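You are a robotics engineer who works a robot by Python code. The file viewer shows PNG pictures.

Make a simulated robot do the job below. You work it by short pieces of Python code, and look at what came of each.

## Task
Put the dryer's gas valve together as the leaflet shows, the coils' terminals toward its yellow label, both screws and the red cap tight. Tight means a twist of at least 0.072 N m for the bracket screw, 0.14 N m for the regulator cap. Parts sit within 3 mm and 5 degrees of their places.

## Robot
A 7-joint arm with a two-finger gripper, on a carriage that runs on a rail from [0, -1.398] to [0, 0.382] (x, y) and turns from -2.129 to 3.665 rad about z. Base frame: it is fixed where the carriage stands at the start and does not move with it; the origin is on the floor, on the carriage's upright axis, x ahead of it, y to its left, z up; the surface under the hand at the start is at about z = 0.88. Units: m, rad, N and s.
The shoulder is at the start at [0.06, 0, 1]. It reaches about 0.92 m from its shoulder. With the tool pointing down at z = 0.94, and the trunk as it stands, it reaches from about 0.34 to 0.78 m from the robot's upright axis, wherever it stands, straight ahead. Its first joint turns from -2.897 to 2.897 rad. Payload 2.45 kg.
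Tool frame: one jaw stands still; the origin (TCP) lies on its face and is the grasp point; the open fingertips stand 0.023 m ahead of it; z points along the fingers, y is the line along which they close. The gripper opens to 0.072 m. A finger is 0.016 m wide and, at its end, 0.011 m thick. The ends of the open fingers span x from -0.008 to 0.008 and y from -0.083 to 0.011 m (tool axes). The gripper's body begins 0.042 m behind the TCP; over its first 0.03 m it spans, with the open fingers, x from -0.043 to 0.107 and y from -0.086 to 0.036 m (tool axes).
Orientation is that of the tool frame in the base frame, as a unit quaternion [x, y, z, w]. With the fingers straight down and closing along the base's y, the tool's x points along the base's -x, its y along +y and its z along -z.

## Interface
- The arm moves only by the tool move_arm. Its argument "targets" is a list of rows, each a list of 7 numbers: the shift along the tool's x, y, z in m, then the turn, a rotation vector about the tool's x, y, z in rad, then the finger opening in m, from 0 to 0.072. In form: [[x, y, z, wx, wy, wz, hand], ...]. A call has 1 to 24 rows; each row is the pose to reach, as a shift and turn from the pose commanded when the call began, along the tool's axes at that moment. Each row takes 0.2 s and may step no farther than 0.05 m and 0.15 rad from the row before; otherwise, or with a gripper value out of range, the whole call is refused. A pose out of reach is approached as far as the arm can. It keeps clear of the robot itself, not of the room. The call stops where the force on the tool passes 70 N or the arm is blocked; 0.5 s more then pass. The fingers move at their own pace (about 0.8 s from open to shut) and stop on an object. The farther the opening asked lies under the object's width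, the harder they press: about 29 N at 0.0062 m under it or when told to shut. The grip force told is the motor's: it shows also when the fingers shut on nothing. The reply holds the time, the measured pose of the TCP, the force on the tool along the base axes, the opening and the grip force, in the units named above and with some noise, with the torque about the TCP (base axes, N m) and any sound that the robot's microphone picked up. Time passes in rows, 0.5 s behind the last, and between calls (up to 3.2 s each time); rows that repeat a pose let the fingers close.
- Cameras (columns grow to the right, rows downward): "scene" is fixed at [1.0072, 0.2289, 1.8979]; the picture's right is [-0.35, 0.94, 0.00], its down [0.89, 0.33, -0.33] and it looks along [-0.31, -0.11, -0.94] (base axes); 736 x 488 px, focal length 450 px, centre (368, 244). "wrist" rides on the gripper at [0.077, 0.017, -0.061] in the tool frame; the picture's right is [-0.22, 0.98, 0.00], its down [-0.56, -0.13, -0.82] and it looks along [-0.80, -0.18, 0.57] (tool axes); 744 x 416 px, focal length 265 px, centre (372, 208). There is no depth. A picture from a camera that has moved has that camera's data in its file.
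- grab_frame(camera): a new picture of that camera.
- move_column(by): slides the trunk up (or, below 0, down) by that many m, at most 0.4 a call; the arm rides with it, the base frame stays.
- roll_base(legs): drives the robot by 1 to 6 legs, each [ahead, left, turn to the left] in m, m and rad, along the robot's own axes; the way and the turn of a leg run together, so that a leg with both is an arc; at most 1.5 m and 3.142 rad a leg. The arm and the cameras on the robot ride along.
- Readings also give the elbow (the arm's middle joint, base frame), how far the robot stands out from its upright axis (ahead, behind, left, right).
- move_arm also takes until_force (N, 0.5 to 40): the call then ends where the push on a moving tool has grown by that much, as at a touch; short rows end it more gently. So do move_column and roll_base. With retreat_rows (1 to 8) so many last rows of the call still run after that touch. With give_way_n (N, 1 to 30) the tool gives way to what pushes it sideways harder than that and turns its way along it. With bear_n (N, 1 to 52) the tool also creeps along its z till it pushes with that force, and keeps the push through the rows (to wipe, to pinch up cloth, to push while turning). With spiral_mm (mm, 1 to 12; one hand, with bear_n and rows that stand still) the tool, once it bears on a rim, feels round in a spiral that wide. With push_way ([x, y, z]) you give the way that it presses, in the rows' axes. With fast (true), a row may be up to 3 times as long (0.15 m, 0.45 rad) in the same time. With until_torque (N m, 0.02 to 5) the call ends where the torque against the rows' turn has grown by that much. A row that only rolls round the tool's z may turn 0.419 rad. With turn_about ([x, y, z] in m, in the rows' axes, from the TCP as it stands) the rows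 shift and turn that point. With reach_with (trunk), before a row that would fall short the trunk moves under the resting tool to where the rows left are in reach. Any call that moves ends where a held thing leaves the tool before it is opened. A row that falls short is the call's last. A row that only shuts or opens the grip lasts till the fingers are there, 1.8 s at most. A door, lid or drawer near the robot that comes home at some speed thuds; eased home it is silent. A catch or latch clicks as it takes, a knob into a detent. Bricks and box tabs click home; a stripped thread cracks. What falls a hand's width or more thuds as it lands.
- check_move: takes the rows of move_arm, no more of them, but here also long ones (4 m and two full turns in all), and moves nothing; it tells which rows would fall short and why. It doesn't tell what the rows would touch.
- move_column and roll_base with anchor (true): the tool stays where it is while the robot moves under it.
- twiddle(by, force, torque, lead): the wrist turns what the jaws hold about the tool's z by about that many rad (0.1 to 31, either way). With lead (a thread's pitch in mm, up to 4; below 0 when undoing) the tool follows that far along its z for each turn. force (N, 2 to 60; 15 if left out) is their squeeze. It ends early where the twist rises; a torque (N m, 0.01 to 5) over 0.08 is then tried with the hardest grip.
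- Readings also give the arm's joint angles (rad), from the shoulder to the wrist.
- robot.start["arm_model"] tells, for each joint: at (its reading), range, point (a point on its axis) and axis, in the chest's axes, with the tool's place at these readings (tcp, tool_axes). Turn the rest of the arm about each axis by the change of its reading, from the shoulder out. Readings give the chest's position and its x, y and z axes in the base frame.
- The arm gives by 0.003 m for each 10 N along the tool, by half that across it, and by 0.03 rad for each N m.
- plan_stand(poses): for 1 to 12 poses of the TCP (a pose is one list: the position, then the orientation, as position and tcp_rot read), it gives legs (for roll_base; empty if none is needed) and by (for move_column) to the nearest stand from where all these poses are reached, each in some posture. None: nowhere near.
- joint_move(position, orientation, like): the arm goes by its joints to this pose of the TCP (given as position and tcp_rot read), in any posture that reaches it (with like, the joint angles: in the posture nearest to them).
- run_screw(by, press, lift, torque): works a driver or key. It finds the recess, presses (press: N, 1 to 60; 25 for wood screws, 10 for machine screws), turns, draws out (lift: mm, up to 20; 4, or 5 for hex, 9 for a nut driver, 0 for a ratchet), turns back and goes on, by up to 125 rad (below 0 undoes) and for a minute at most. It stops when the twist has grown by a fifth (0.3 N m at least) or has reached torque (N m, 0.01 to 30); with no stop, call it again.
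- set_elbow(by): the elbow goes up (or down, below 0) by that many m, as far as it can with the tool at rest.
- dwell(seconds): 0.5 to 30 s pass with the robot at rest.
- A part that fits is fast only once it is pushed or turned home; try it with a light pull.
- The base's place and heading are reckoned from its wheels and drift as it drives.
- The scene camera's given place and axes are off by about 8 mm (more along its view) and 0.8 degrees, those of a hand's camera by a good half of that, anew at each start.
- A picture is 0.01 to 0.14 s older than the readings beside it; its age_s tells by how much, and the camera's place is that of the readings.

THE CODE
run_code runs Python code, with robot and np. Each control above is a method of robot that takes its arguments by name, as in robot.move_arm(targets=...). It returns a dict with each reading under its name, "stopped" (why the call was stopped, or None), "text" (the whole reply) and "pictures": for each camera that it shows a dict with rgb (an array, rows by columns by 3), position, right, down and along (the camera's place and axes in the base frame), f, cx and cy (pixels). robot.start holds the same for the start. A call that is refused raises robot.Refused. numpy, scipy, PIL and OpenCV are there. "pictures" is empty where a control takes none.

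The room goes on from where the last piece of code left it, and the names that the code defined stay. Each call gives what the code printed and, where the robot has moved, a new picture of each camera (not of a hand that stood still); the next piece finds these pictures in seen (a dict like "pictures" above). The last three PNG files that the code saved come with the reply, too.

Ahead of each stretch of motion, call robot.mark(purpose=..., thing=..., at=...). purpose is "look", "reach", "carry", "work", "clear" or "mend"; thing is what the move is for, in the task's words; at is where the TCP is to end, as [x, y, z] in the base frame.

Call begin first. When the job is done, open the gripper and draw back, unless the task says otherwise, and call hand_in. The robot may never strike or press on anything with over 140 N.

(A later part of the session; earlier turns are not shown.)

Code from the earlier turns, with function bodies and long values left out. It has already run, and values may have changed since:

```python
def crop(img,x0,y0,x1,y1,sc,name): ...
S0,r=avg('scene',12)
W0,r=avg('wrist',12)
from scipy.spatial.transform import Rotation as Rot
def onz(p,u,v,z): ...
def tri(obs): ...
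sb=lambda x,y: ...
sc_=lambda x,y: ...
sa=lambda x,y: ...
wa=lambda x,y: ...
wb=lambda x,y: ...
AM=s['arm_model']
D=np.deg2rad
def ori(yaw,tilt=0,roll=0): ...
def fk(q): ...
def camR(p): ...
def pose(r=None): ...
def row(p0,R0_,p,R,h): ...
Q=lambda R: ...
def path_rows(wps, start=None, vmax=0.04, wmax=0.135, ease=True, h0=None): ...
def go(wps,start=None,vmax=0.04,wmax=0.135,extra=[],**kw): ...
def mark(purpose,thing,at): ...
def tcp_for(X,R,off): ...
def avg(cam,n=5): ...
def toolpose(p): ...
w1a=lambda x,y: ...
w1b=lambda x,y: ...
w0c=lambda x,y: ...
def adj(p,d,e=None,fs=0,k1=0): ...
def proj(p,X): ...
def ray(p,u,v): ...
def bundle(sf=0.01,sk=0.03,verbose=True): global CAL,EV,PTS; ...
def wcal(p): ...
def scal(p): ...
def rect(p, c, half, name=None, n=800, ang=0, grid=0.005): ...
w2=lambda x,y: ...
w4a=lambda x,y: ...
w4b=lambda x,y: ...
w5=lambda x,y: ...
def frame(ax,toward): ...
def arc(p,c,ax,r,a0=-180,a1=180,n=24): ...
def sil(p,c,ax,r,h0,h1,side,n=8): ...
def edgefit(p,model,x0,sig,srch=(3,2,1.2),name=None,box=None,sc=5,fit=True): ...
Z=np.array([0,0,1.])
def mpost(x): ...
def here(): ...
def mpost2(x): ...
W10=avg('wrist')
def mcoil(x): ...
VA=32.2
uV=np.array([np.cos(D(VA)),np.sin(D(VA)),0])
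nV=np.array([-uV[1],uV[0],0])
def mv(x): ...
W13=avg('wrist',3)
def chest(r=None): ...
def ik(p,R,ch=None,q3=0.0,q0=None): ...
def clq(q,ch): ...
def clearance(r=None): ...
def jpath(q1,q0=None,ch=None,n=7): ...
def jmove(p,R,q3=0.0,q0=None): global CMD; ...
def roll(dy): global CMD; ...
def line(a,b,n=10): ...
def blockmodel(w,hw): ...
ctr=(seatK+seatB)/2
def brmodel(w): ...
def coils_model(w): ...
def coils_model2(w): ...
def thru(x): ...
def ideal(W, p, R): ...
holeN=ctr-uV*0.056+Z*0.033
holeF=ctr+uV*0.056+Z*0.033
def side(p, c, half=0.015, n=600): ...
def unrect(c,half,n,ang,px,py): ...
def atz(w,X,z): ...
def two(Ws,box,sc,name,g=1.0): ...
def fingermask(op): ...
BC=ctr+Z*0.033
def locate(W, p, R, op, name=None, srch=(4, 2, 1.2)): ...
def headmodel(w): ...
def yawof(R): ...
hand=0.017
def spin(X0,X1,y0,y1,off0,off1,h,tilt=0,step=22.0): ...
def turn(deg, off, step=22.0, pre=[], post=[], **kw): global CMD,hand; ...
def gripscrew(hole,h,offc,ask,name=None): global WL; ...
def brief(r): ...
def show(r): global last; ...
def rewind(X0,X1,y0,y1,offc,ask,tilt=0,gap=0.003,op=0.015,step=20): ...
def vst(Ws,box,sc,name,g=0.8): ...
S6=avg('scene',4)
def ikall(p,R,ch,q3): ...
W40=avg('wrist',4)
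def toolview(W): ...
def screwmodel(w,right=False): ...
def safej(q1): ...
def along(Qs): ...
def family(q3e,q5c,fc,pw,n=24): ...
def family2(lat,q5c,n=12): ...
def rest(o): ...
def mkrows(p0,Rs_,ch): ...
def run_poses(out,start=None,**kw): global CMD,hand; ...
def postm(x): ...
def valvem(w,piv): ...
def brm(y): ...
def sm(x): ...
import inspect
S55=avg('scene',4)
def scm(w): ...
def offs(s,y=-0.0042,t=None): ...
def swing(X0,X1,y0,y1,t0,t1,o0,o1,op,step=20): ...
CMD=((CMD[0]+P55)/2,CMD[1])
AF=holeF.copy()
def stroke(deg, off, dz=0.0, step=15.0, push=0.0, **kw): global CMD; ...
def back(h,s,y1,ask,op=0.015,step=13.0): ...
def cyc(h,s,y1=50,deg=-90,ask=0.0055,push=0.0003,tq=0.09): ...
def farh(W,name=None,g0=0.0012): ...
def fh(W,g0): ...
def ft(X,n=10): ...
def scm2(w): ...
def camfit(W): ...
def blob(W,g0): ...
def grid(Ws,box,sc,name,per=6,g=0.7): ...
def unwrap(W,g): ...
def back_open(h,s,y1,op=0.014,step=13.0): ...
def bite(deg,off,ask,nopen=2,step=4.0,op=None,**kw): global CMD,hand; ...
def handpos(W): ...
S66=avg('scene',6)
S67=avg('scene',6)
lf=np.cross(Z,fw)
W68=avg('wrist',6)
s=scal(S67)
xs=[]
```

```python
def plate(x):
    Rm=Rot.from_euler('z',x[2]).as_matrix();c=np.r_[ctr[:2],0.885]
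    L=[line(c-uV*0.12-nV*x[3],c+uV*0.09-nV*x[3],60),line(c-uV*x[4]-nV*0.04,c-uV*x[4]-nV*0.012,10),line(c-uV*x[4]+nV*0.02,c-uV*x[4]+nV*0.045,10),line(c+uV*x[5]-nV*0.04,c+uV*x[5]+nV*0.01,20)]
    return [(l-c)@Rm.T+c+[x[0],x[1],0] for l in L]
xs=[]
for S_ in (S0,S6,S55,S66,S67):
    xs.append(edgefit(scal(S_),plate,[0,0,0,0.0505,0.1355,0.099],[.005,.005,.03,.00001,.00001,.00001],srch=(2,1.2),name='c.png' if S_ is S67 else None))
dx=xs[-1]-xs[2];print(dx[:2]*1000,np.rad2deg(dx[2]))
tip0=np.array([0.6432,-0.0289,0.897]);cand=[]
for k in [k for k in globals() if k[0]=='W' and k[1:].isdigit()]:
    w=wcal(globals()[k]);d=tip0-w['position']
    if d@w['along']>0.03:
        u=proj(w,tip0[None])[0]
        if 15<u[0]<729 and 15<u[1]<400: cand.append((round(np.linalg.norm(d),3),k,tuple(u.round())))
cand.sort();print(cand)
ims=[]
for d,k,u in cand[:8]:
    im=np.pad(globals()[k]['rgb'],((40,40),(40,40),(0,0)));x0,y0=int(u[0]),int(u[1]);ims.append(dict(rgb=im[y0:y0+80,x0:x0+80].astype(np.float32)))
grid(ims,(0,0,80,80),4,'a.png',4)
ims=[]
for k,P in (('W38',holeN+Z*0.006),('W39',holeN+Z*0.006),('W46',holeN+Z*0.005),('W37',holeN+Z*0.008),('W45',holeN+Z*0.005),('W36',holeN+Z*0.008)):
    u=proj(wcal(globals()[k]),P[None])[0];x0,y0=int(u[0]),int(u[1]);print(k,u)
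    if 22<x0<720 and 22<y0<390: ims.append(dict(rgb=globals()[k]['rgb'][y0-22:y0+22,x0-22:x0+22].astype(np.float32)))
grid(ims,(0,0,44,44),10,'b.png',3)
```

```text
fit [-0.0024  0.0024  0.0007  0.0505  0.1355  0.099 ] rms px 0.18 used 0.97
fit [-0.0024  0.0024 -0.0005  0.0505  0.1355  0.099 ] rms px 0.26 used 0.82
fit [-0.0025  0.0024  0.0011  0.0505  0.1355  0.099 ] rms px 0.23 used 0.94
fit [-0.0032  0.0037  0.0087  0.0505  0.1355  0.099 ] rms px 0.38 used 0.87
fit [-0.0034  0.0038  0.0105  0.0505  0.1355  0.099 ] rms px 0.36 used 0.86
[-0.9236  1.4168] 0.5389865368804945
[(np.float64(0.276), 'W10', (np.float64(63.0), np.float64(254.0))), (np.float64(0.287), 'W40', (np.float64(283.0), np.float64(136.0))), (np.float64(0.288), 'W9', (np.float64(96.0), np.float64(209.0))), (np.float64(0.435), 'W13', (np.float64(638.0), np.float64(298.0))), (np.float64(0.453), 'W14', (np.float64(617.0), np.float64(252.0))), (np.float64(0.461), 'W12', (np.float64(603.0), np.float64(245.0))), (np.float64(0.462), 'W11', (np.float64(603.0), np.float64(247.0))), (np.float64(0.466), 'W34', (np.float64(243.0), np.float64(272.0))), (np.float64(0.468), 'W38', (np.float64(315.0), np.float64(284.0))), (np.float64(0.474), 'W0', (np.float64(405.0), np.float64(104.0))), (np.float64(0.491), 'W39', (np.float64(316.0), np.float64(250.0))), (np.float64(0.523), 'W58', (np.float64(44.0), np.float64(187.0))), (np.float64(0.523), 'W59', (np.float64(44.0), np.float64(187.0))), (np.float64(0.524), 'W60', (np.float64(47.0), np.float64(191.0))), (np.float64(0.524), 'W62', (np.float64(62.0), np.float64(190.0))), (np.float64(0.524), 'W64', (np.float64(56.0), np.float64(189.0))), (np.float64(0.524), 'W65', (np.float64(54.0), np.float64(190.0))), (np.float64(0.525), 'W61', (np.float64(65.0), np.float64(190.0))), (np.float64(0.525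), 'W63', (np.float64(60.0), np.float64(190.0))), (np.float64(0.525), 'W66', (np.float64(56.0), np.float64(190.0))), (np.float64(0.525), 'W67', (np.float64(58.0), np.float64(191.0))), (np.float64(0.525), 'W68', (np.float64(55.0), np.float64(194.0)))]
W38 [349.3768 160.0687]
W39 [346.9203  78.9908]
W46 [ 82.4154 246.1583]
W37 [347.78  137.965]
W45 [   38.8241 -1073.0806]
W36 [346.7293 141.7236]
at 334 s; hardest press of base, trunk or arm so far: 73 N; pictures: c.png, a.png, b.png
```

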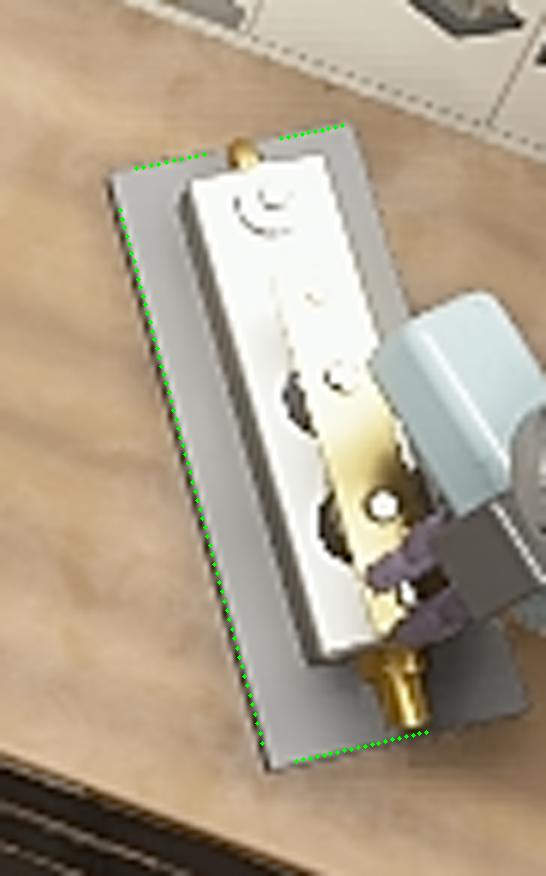

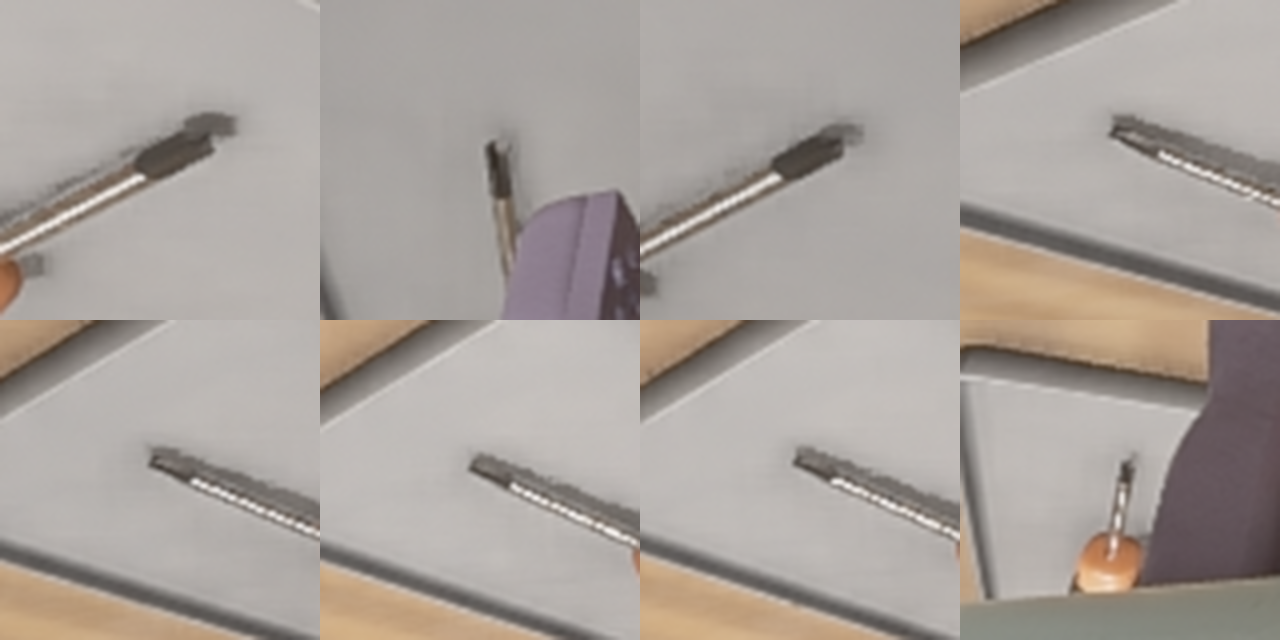

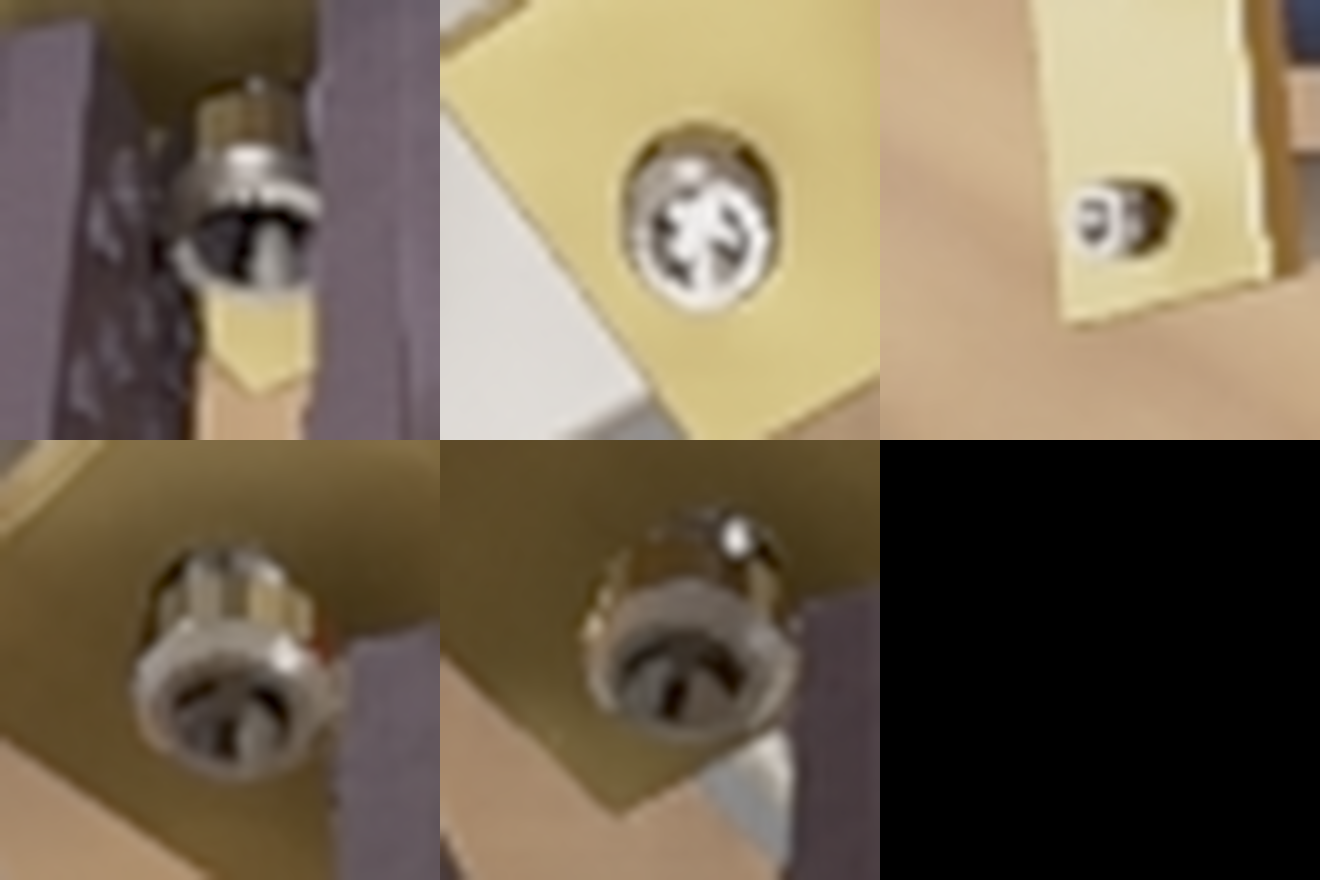

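```python
OLD=dict(ctr=ctr.copy(),uV=uV.copy(),nV=nV.copy(),BC=BC.copy(),holeN=holeN.copy(),holeF=holeF.copy(),VA=VA)
def setvalve(d,a):
    global ctr,uV,nV,BC,holeN,holeF,VA,AF,mv
    Rm=Rot.from_euler('z',D(a)).as_matrix();mv=lambda P:Rm@(P-OLD['ctr'])+OLD['ctr']+np.r_[d,0]
    ctr,BC,holeN,holeF=[mv(OLD[k]) for k in('ctr','BC','holeN','holeF')];uV=Rm@OLD['uV'];nV=Rm@OLD['nV'];VA=OLD['VA']+a;AF=holeF.copy()
print(VA);setvalve([-0.0011,0.0015],0.6);print(holeN,holeF)
print(handpos(W68)[0],CMD[0],pose()[0])
print(np.array(AM['range']).round(2))
offc=np.array([0,-0.0042,0.023])
for y_,q3 in ((105,0.2),(105,0.4),(105,0.6),(15,0),(-80,-0.2),(-80,-0.4),(-80,-0.6)):
    R_=ori(y_);q,e=ik(tcp_for(holeN+Z*0.001,R_,offc),R_,q3=q3,q0=[0,1,0,1.2,0,1,-D(y_)]);print(y_,q.round(2),round(e,4),clq(q,chest()))
```

```text
32.2
[0.7141 0.3293 0.959 ] [0.8083 0.3899 0.959 ]
[0.8075 0.396  0.9842] [0.8068 0.3924 0.9841] [0.8086 0.3955 0.9851]
[[-2.86  2.86]
 [-1.47  2.06]
 [-2.57  2.57]
 [ 0.03  2.57]
 [-2.86  2.86]
 [-2.86  2.86]
 [-3.    3.  ]]
105 [ 0.13  0.96  0.2   1.17 -0.52  1.21 -2.08] 0.0 0.081
105 [ 0.23  0.99  0.4   1.17 -0.73  1.24 -1.98] 0.0 0.075
105 [ 0.32  1.03  0.6   1.17 -0.94  1.3  -1.89] 0.0 0.065
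15 [ 0.02  0.96 -0.    1.15 -0.33  1.21 -0.62] 0.0 0.081
-80 [-0.07  0.98 -0.2   1.12 -0.15  1.24  0.91] 0.0 0.076
-80 [-0.16  1.01 -0.4   1.12  0.03  1.28  0.79] 0.0 0.07
-80 [-0.24  1.05 -0.6   1.12  0.2   1.33  0.67] 0.0 0.06
at 334 s; hardest press of base, trunk or arm so far: 73 N; pictures: none, as the robot has not moved
```

```python
offo=np.array([0,-0.0075,0.023])
Rn_=ori(108);pn=tcp_for(holeN+Z*0.007,Rn_,offo)
wps=[(CMD[0]+lf*0.006+Z*0.012,CMD[1],0.016),
     (tcp_for(holeF-uV*0.03+Z*0.028,ori(10,16),offo),ori(10,16),0.016),
     (tcp_for(holeN+uV*0.02+Z*0.028,ori(70,4),offo),ori(70,4),0.016),
     (pn,Rn_,0.016)]
mark('reach','near bracket screw',pn)
r=go(wps,start=CMD,vmax=0.03,wmax=0.145)
W69=avg('wrist',5)
w=ideal(W69,CMD[0],pose()[1])
edgefit(w,lambda x:[arc(w,holeN+Z*0.001,Z,0.00445,-80,80,10),arc(w,holeN+Z*0.0052,Z,0.0035,n=16)],[0],None,name='a.png',fit=False)
pt=locate(W69,*CMD,hand,name='b.png');print(pt-CMD[0],pose()[0]-CMD[0])
```

```text
p [0.7082, 0.326, 0.9895] F [-0.1, 0.7, 0.9] M [0.03, -0.03, 0.0] g 0.0159 0.0 q3 0.387 q7 -2.035 cl 0.082 []
fit [ 0.0003 -0.0018  0.0016  0.001   0.0098  0.015  -0.0004 -0.0002] rms px 0.33 used 0.93
[-0.0003  0.0018 -0.0016] [ 0.0012 -0.001   0.0005]
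at 338 s; hardest press of base, trunk or arm so far: 73 N; pictures: scene, wrist, a.png, b.png
```

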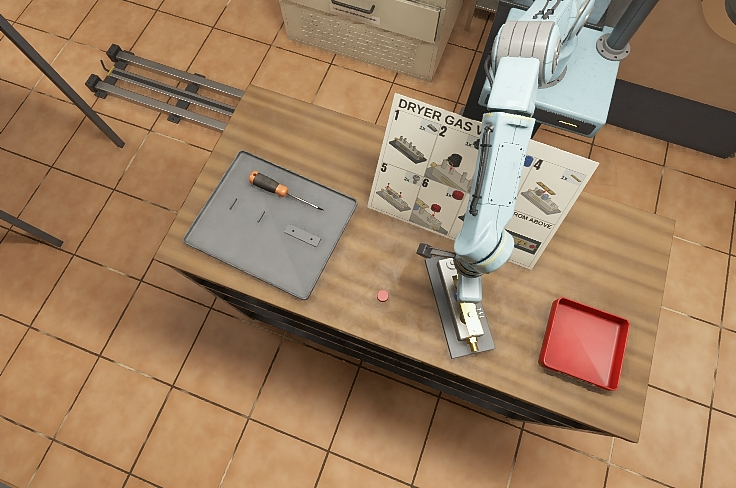

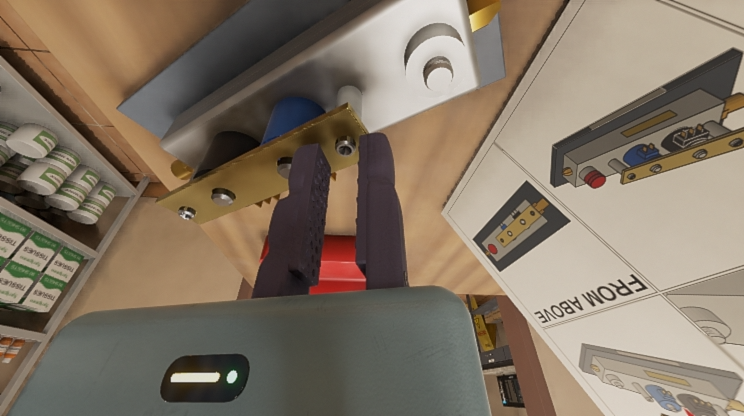

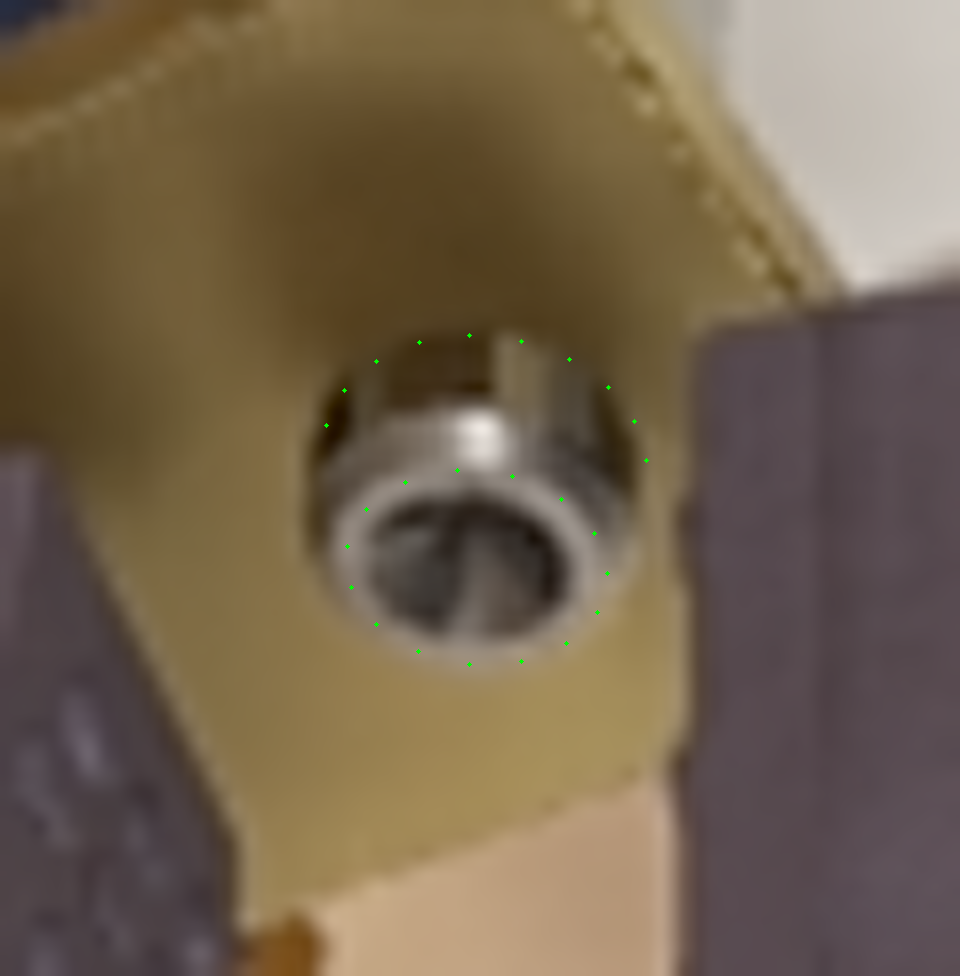

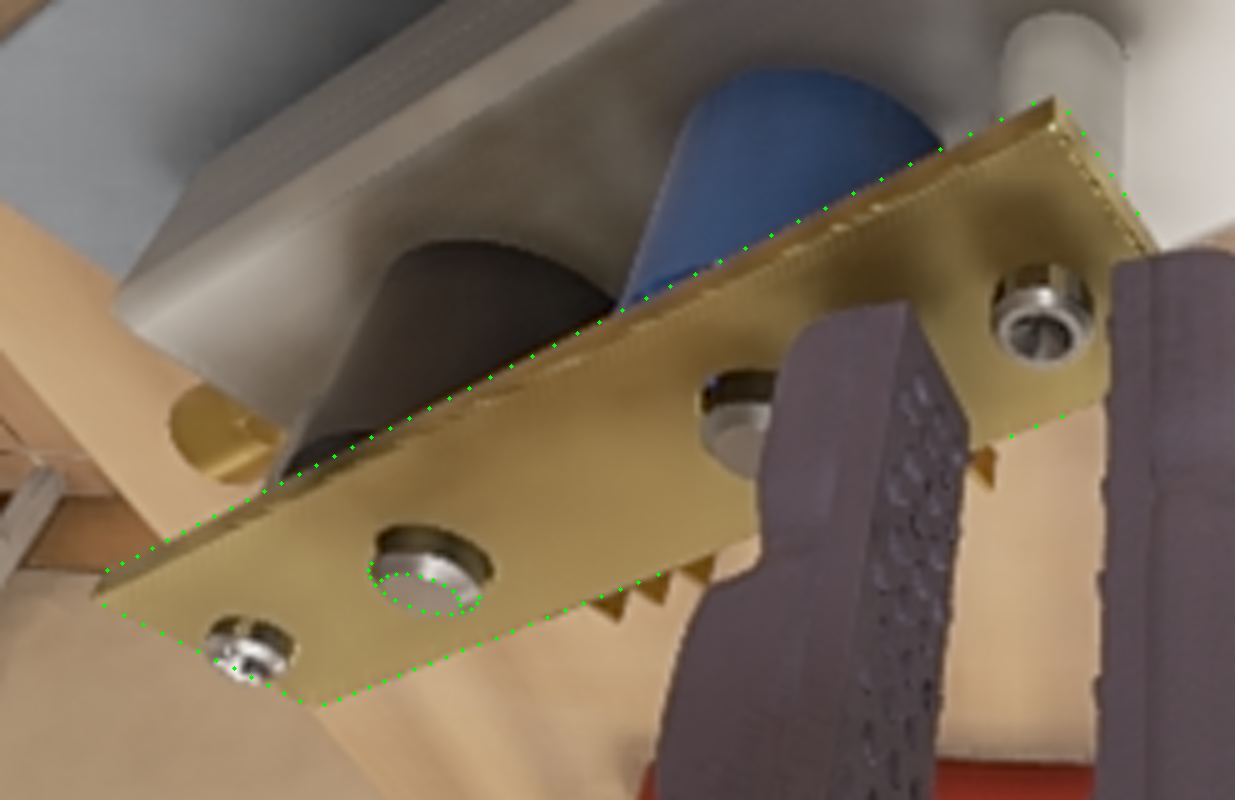

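```python
AN=holeN.copy();hN=0.0011
pg=tcp_for(AN+Z*hN,Rn_,offc)
mark('work','near bracket screw',pg)
r=run_poses([(tcp_for(AN+Z*0.002,Rn_,offo),Rn_,0.016),(pg,Rn_,0.016),(pg,Rn_,0.0055)],start=CMD)
NW=[avg('wrist',3)]
if 0.007<r['grip_width']<0.009 and np.linalg.norm(r['force'])<8:
    r=stroke(-190,offc,dz=0.0002,step=15,fast=True,until_torque=0.05);NW.append(avg('wrist',3))
    if not r['stopped'] and np.linalg.norm(r['force'])<8:
        r=rewind(AN+Z*hN,AN+Z*hN,-82,108,offc,0.0055);NW.append(avg('wrist',3))
        r=stroke(-190,offc,dz=0.0002,step=15,fast=True,until_torque=0.05);NW.append(avg('wrist',3))
grid(NW,(322,135,372,185),7,'a.png',4)
```

```text
p [0.7104, 0.3279, 0.9833] F [-3.0, -0.4, 0.0] M [0.0, 0.09, -0.01] g 0.0079 19.0 q3 0.382 q7 -2.037 cl 0.076 []
  p [0.7167, 0.3311, 0.984] F [-0.5, -1.0, 1.1] M [0.0, -0.04, 0.01] g 0.0079 20.2 q3 -0.3 q7 0.618 cl 0.074 ['stopped in row 13: the torque grew by the amount asked; the commanded pose is now the measured one']
STOPPED after -174.3314481107713 stopped in row 13: the torque grew by the amount asked; the commanded pose is now the measured one
at 343 s; hardest press of base, trunk or arm so far: 73 N; pictures: scene, wrist, a.png
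```

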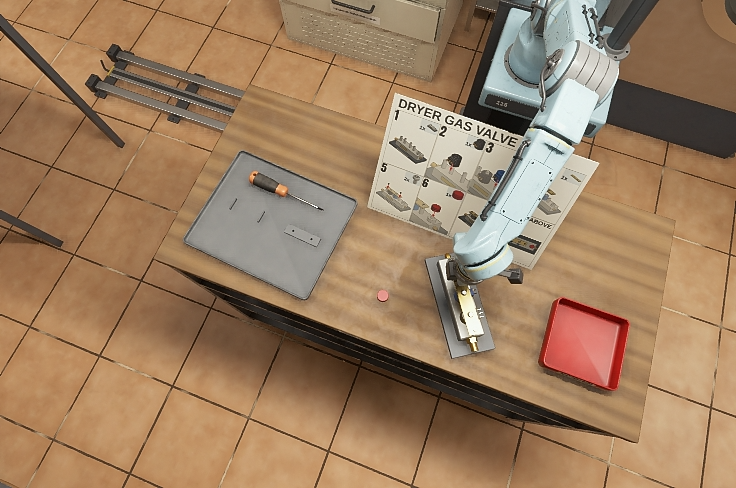

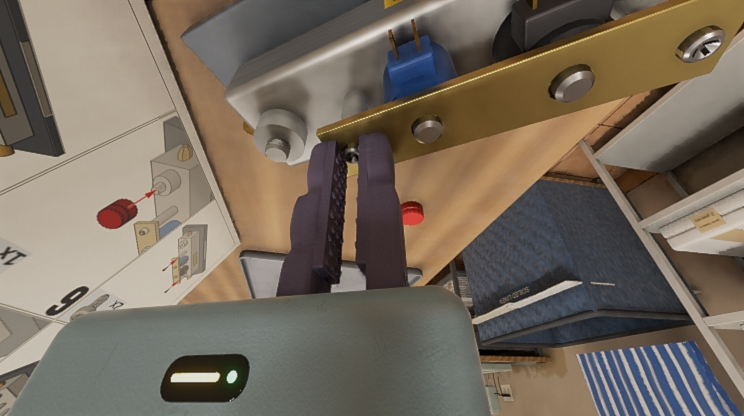

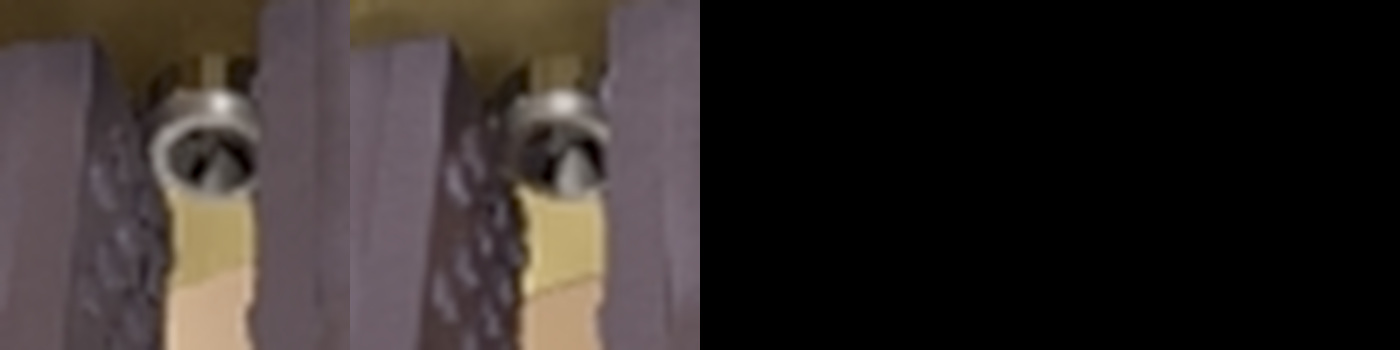

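```python
r=turn(-40,offc,step=5,pre=[0.0],until_torque=0.10)
NW.append(avg('wrist',5))
grid(NW,(322,135,372,185),7,'a.png',4)
crop(NW[1]['rgb'],660,10,744,80,12,'b.png')
```

```text
p [0.7179, 0.3273, 0.9855] F [-0.2, -2.0, 0.0] M [-0.03, 0.0, -0.02] g 0.0079 20.1 q3 -0.475 q7 1.203 cl 0.066 []
at 345 s; hardest press of base, trunk or arm so far: 73 N; pictures: scene, wrist, a.png, b.png
```

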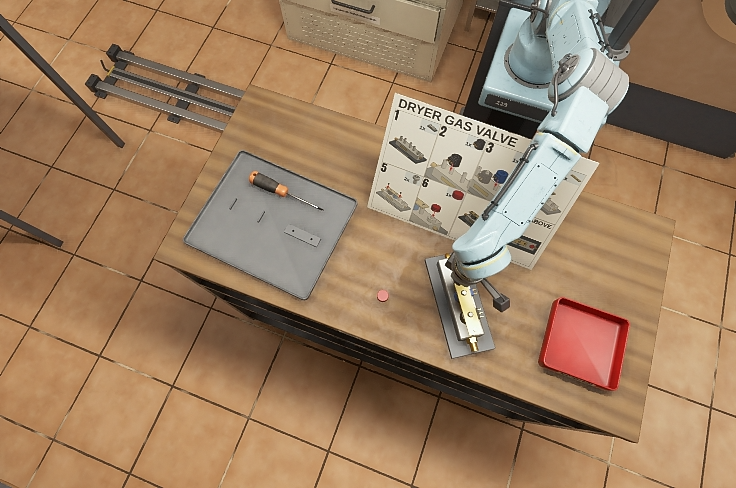

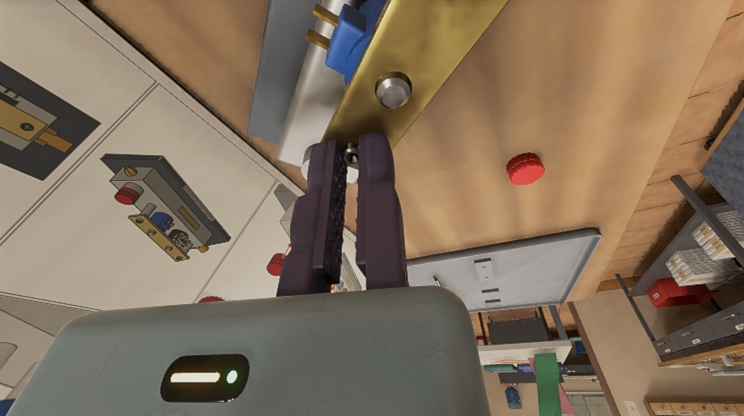

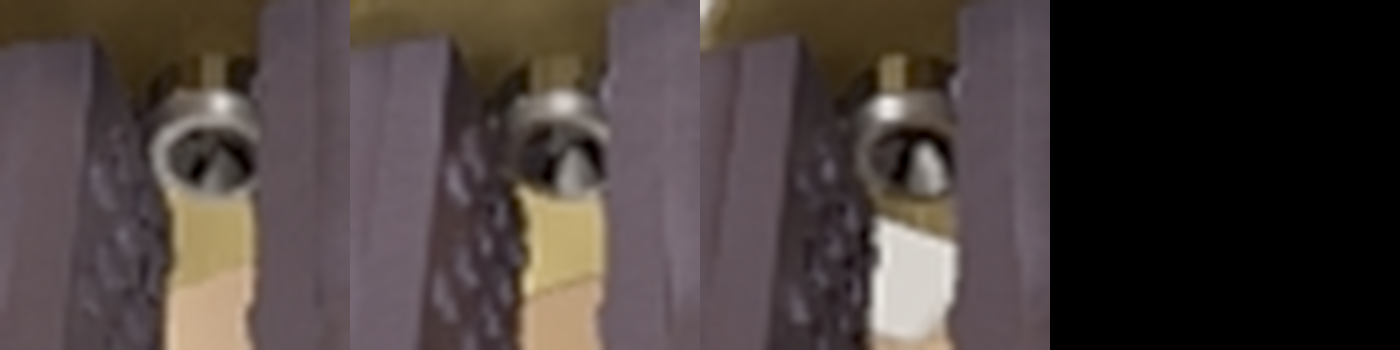

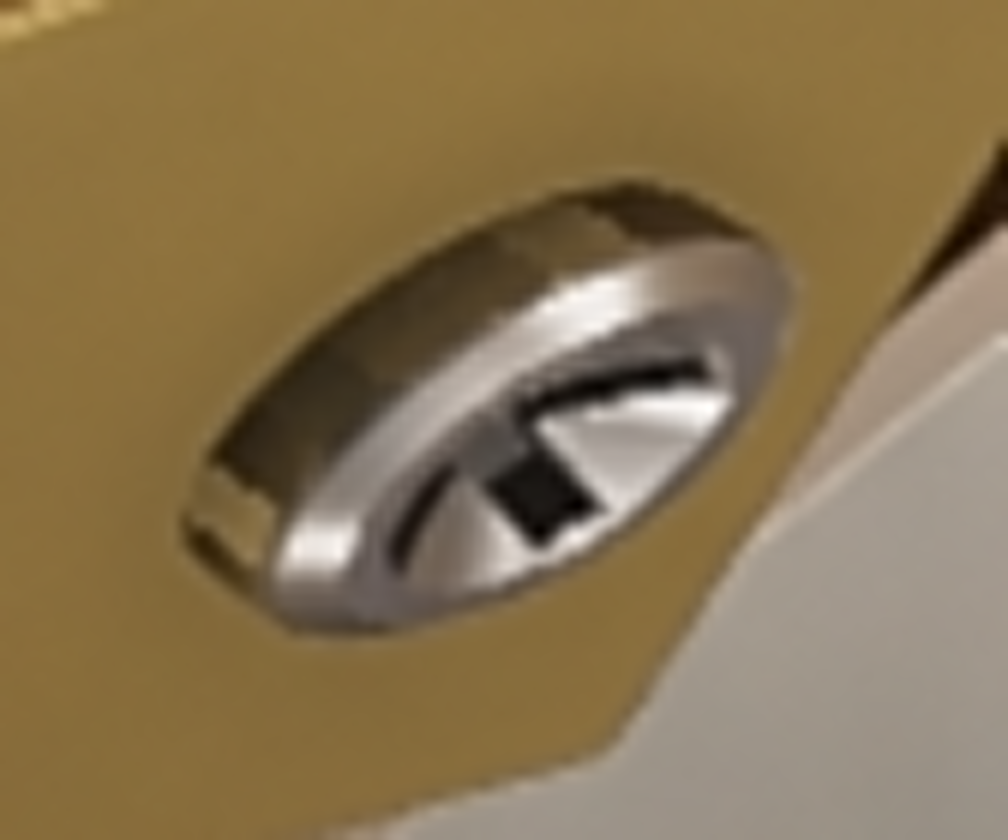

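```python
W70=NW[1]
R70=ori(108-174.33);p70=tcp_for(AN+Z*0.001,R70,offc);w=ideal(W70,p70,toolpose(W70)[1]);piv=AN
def m70(x):
    Rm=Rot.from_rotvec(x[3:6]).as_matrix();L=[]
    for s_ in (1,-1):
        c=BC+s_*uV*0.024+Z*0.005;L+=[arc(w,c,Z,0.0039,n=20),arc(w,c-Z*0.0016,Z,0.0055,-110,110,14)]
    L+=[arc(w,holeF+Z*(x[6]+0.0042),Z,0.0035,n=20),arc(w,holeF+Z*(x[6]+0.0031),Z,0.00445,-90,90,12),arc(w,holeF+Z*(x[6]),Z,0.00445,-70,70,12)]
    L+=[arc(w,holeN+Z*(x[7]+0.0042),Z,0.0027,-30,170,12),arc(w,holeN+Z*(x[7]+0.0031),Z,0.00445,-30,50,8),arc(w,holeN+Z*(x[7]),Z,0.00445,-30,40,6)]
    return [(l-piv)@Rm.T+piv+x[:3] for l in L]
x=edgefit(w,m70,[0,0,0,0,0,0,0,0.0004],[.001,.001,.001,.003,.003,.01,.0003,.001],name='a.png',box=(320,10,744,180),sc=3)
edgefit(w,m70,x,None,name='b.png',box=(325,105,455,175),sc=10,fit=False)
edgefit(w,m70,x,None,name='c.png',box=(540,15,744,110),sc=7,fit=False)
```

```text
fit [-0.0001  0.0002  0.0003 -0.0052  0.0009  0.004   0.0002  0.0004] rms px 0.36 used 0.88
at 345 s; hardest press of base, trunk or arm so far: 73 N; pictures: a.png, b.png, c.png
```

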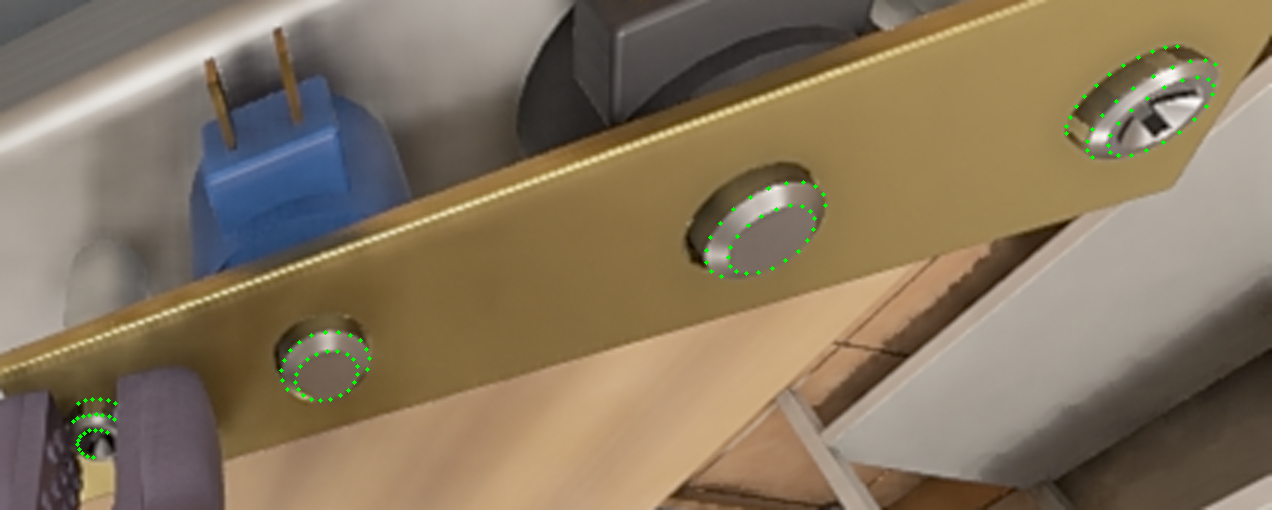

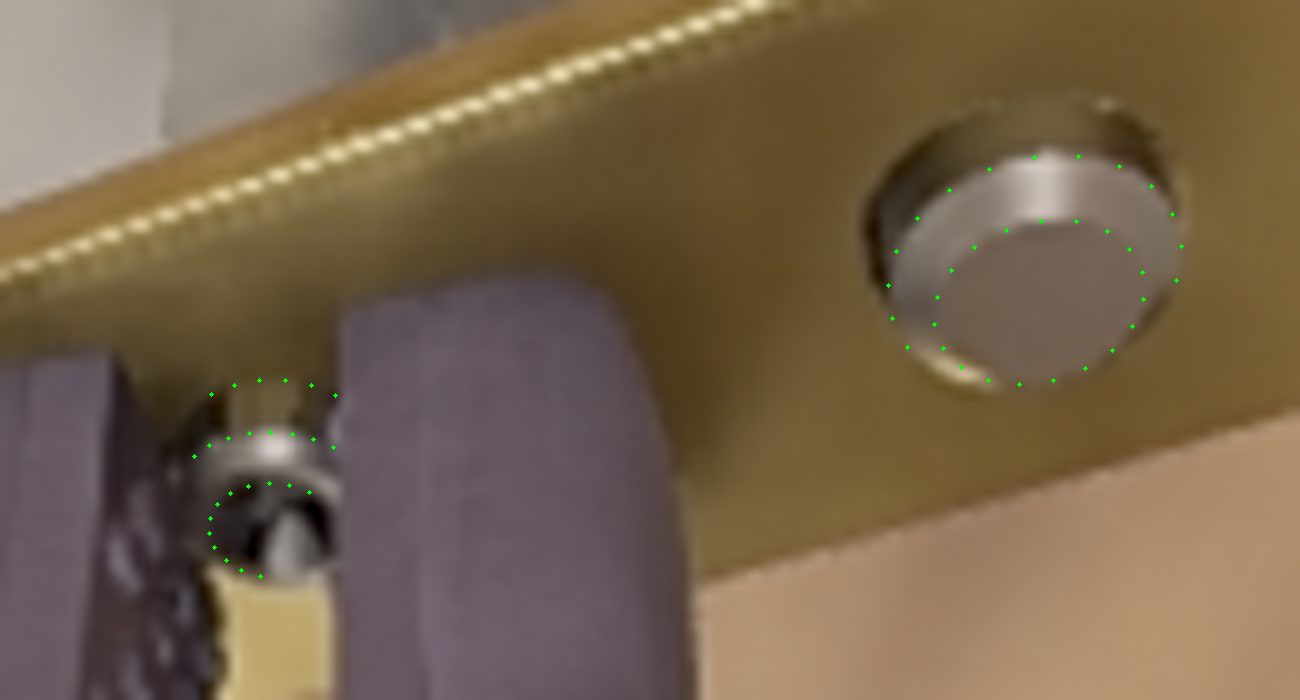

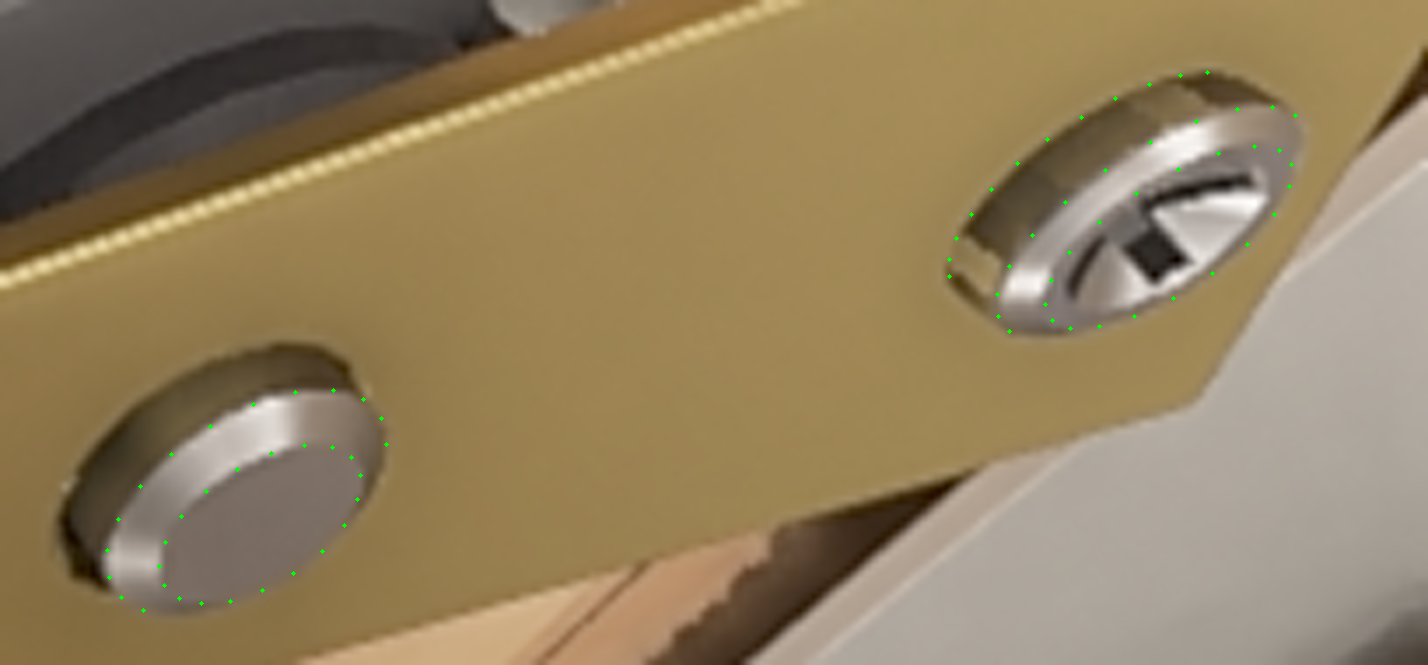

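```python
S71=avg('scene',8)
butt0=np.array([0.6255,-0.2375,0.899])
def drvm(w):
    # x: butt(3), tip(3), radii
    def m(x):
        a=x[3:6]-x[:3];Ld=np.linalg.norm(a);a=a/Ld
        return [sil(w,x[:3],a,0.003,0.115,Ld-0.012,s_,14) for s_ in (1,-1)]+[sil(w,x[:3],a,x[6],0.02,0.045,s_,8) for s_ in (1,-1)]+[line(x[:3],x[3:6],22)]
    return m
ims=[]
for k in ('S71','W0','W9','W10','W13','W40'):
    W=globals()[k];w=scal(W) if k[0]=='S' else wcal(W)
    try:
        U_=proj(w,np.array([butt0,tip0]));c=U_.mean(0).astype(int);print(k,U_.round())
    except Exception as e: print(e)
x0=np.r_[butt0,tip0,0.016]
edgefit(scal(S71),drvm(scal(S71)),x0,None,name='a.png',fit=False)
edgefit(wcal(W13),drvm(wcal(W13)),x0,None,name='b.png',fit=False,box=(600,260,744,380),sc=8)
edgefit(wcal(W0),drvm(wcal(W0)),x0,None,name='c.png',fit=False)
```

```text
S71 [[249. 176.]
 [323. 209.]]
W0 [[284. 120.]
 [405. 104.]]
W9 [[-17. 266.]
 [ 96. 209.]]
W10 [[-42. 306.]
 [ 63. 254.]]
W13 [[735. 330.]
 [638. 298.]]
W40 [[301. 237.]
 [283. 136.]]
at 345 s; hardest press of base, trunk or arm so far: 73 N; pictures: a.png, b.png, c.png
```

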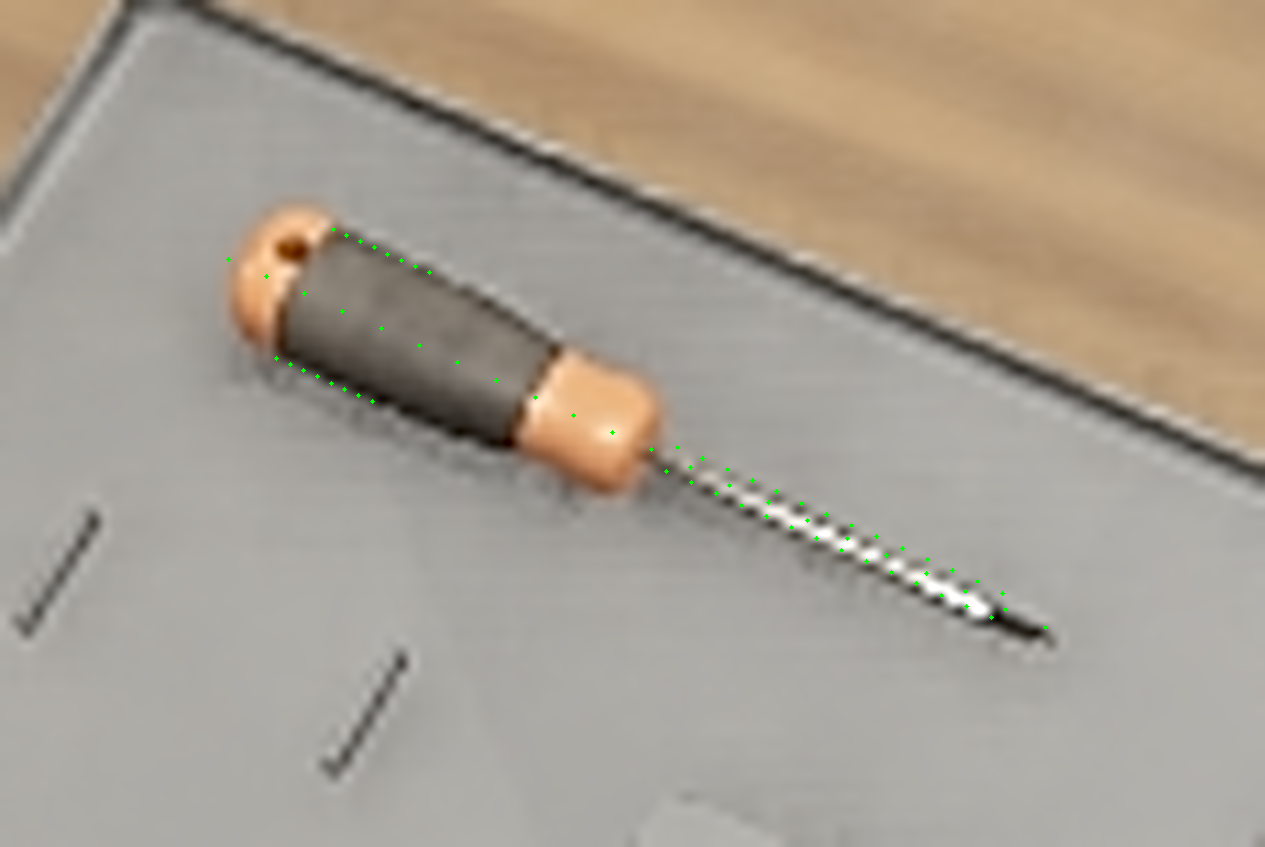

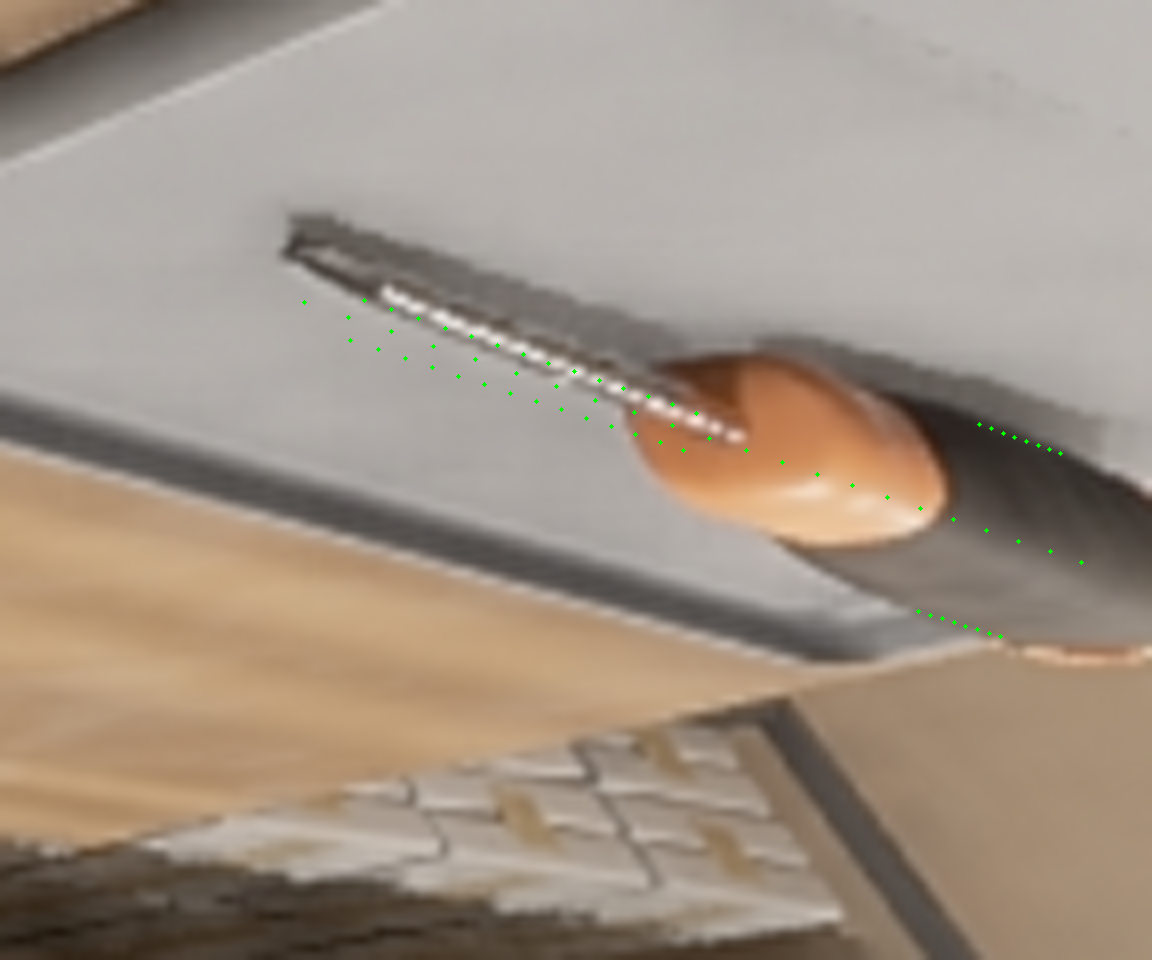

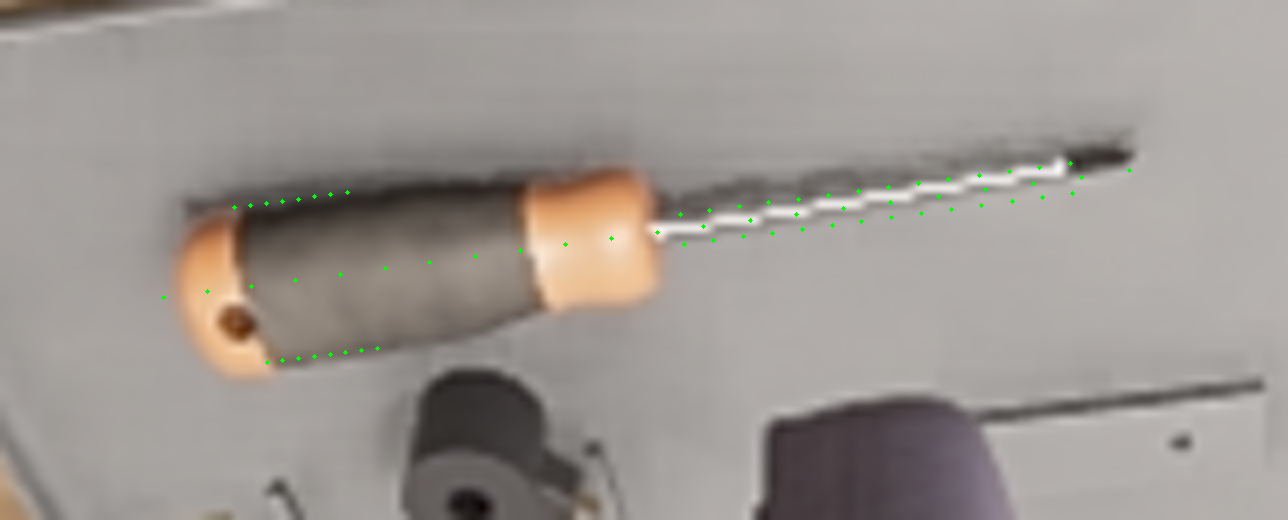

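```python
def boxof(w):
    U_=proj(w,np.concatenate(drvm(w)(x0)));lo=np.maximum(U_.min(0)-20,0).astype(int);hi=(U_.max(0)+20).astype(int);return lo,max(2,int(min(1300/(hi[0]-lo[0]),1000/(hi[1]-lo[1]))))
sS,w0_,w13=scal(S71),wcal(W0),wcal(W13);(lS,cS),(l0,c0)=boxof(sS),boxof(w0_);l13=np.array([600,260])
def tri2(obs):
    A=np.zeros((3,3));b=np.zeros(3);R_=[]
    for w,u in obs:
        o,d=ray(w,*u);d=d/np.linalg.norm(d);M=np.eye(3)-np.outer(d,d);A+=M;b+=M@o;R_.append((M,o))
    P=np.linalg.solve(A,b);return P,[round(np.linalg.norm(M@(P-o))*1000,1) for M,o in R_]
T_,e=tri2([(sS,lS+np.array([1053,642])/cS),(w0_,l0+np.array([1132,153])/c0),(w13,l13+np.array([288,243])/8),(wcal(W10),np.array([63-40+211/4,254-40+139/4])),(wcal(W40),np.array([283-40+(495-320)/4,136-40+143/4]))]);print(T_,e)
J_,e=tri2([(sS,lS+np.array([650,455])/cS),(w0_,l0+np.array([655,232])/c0),(w13,l13+np.array([738,428])/8)]);print(J_,e)
aD=(T_-J_)/np.linalg.norm(T_-J_);print(aD,np.linalg.norm(T_-J_),np.rad2deg(np.arctan2(aD[1],aD[0])),np.rad2deg(np.arcsin(aD[2])))
for L_ in (0.1,0.105,0.108): print(J_-aD*L_,(proj(sS,(J_-aD*L_)[None])[0]-lS)*cS,(proj(w0_,(J_-aD*L_)[None])[0]-l0)*c0)
for u in [(241,151),(356,200),(306,298),(184,243)]: print(onz(sS,*u,0.892))
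```

```text
[ 0.6452 -0.0283  0.8902] [np.float64(1.8), np.float64(1.3), np.float64(1.2), np.float64(1.1), np.float64(1.3)]
[ 0.6364 -0.1292  0.8968] [np.float64(1.1), np.float64(1.0), np.float64(1.8)]
[ 0.0868  0.9941 -0.0643] 0.10145891911825433 85.01073571076037 -3.688953406372134
[ 0.6277 -0.2286  0.9032] [255.4667 271.728 ] [202.5382 310.563 ]
[ 0.6273 -0.2336  0.9035] [236.1082 262.5334] [180.2351 314.1934]
[ 0.627  -0.2365  0.9037] [224.4997 257.0198] [166.8699 316.3689]
[ 0.5659 -0.2901  0.892 ]
[0.5902 0.037  0.892 ]
[0.8605 0.0183 0.892 ]
[ 0.8406 -0.3083  0.892 ]
at 345 s; hardest press of base, trunk or arm so far: 73 N; pictures: none, as the robot has not moved
```

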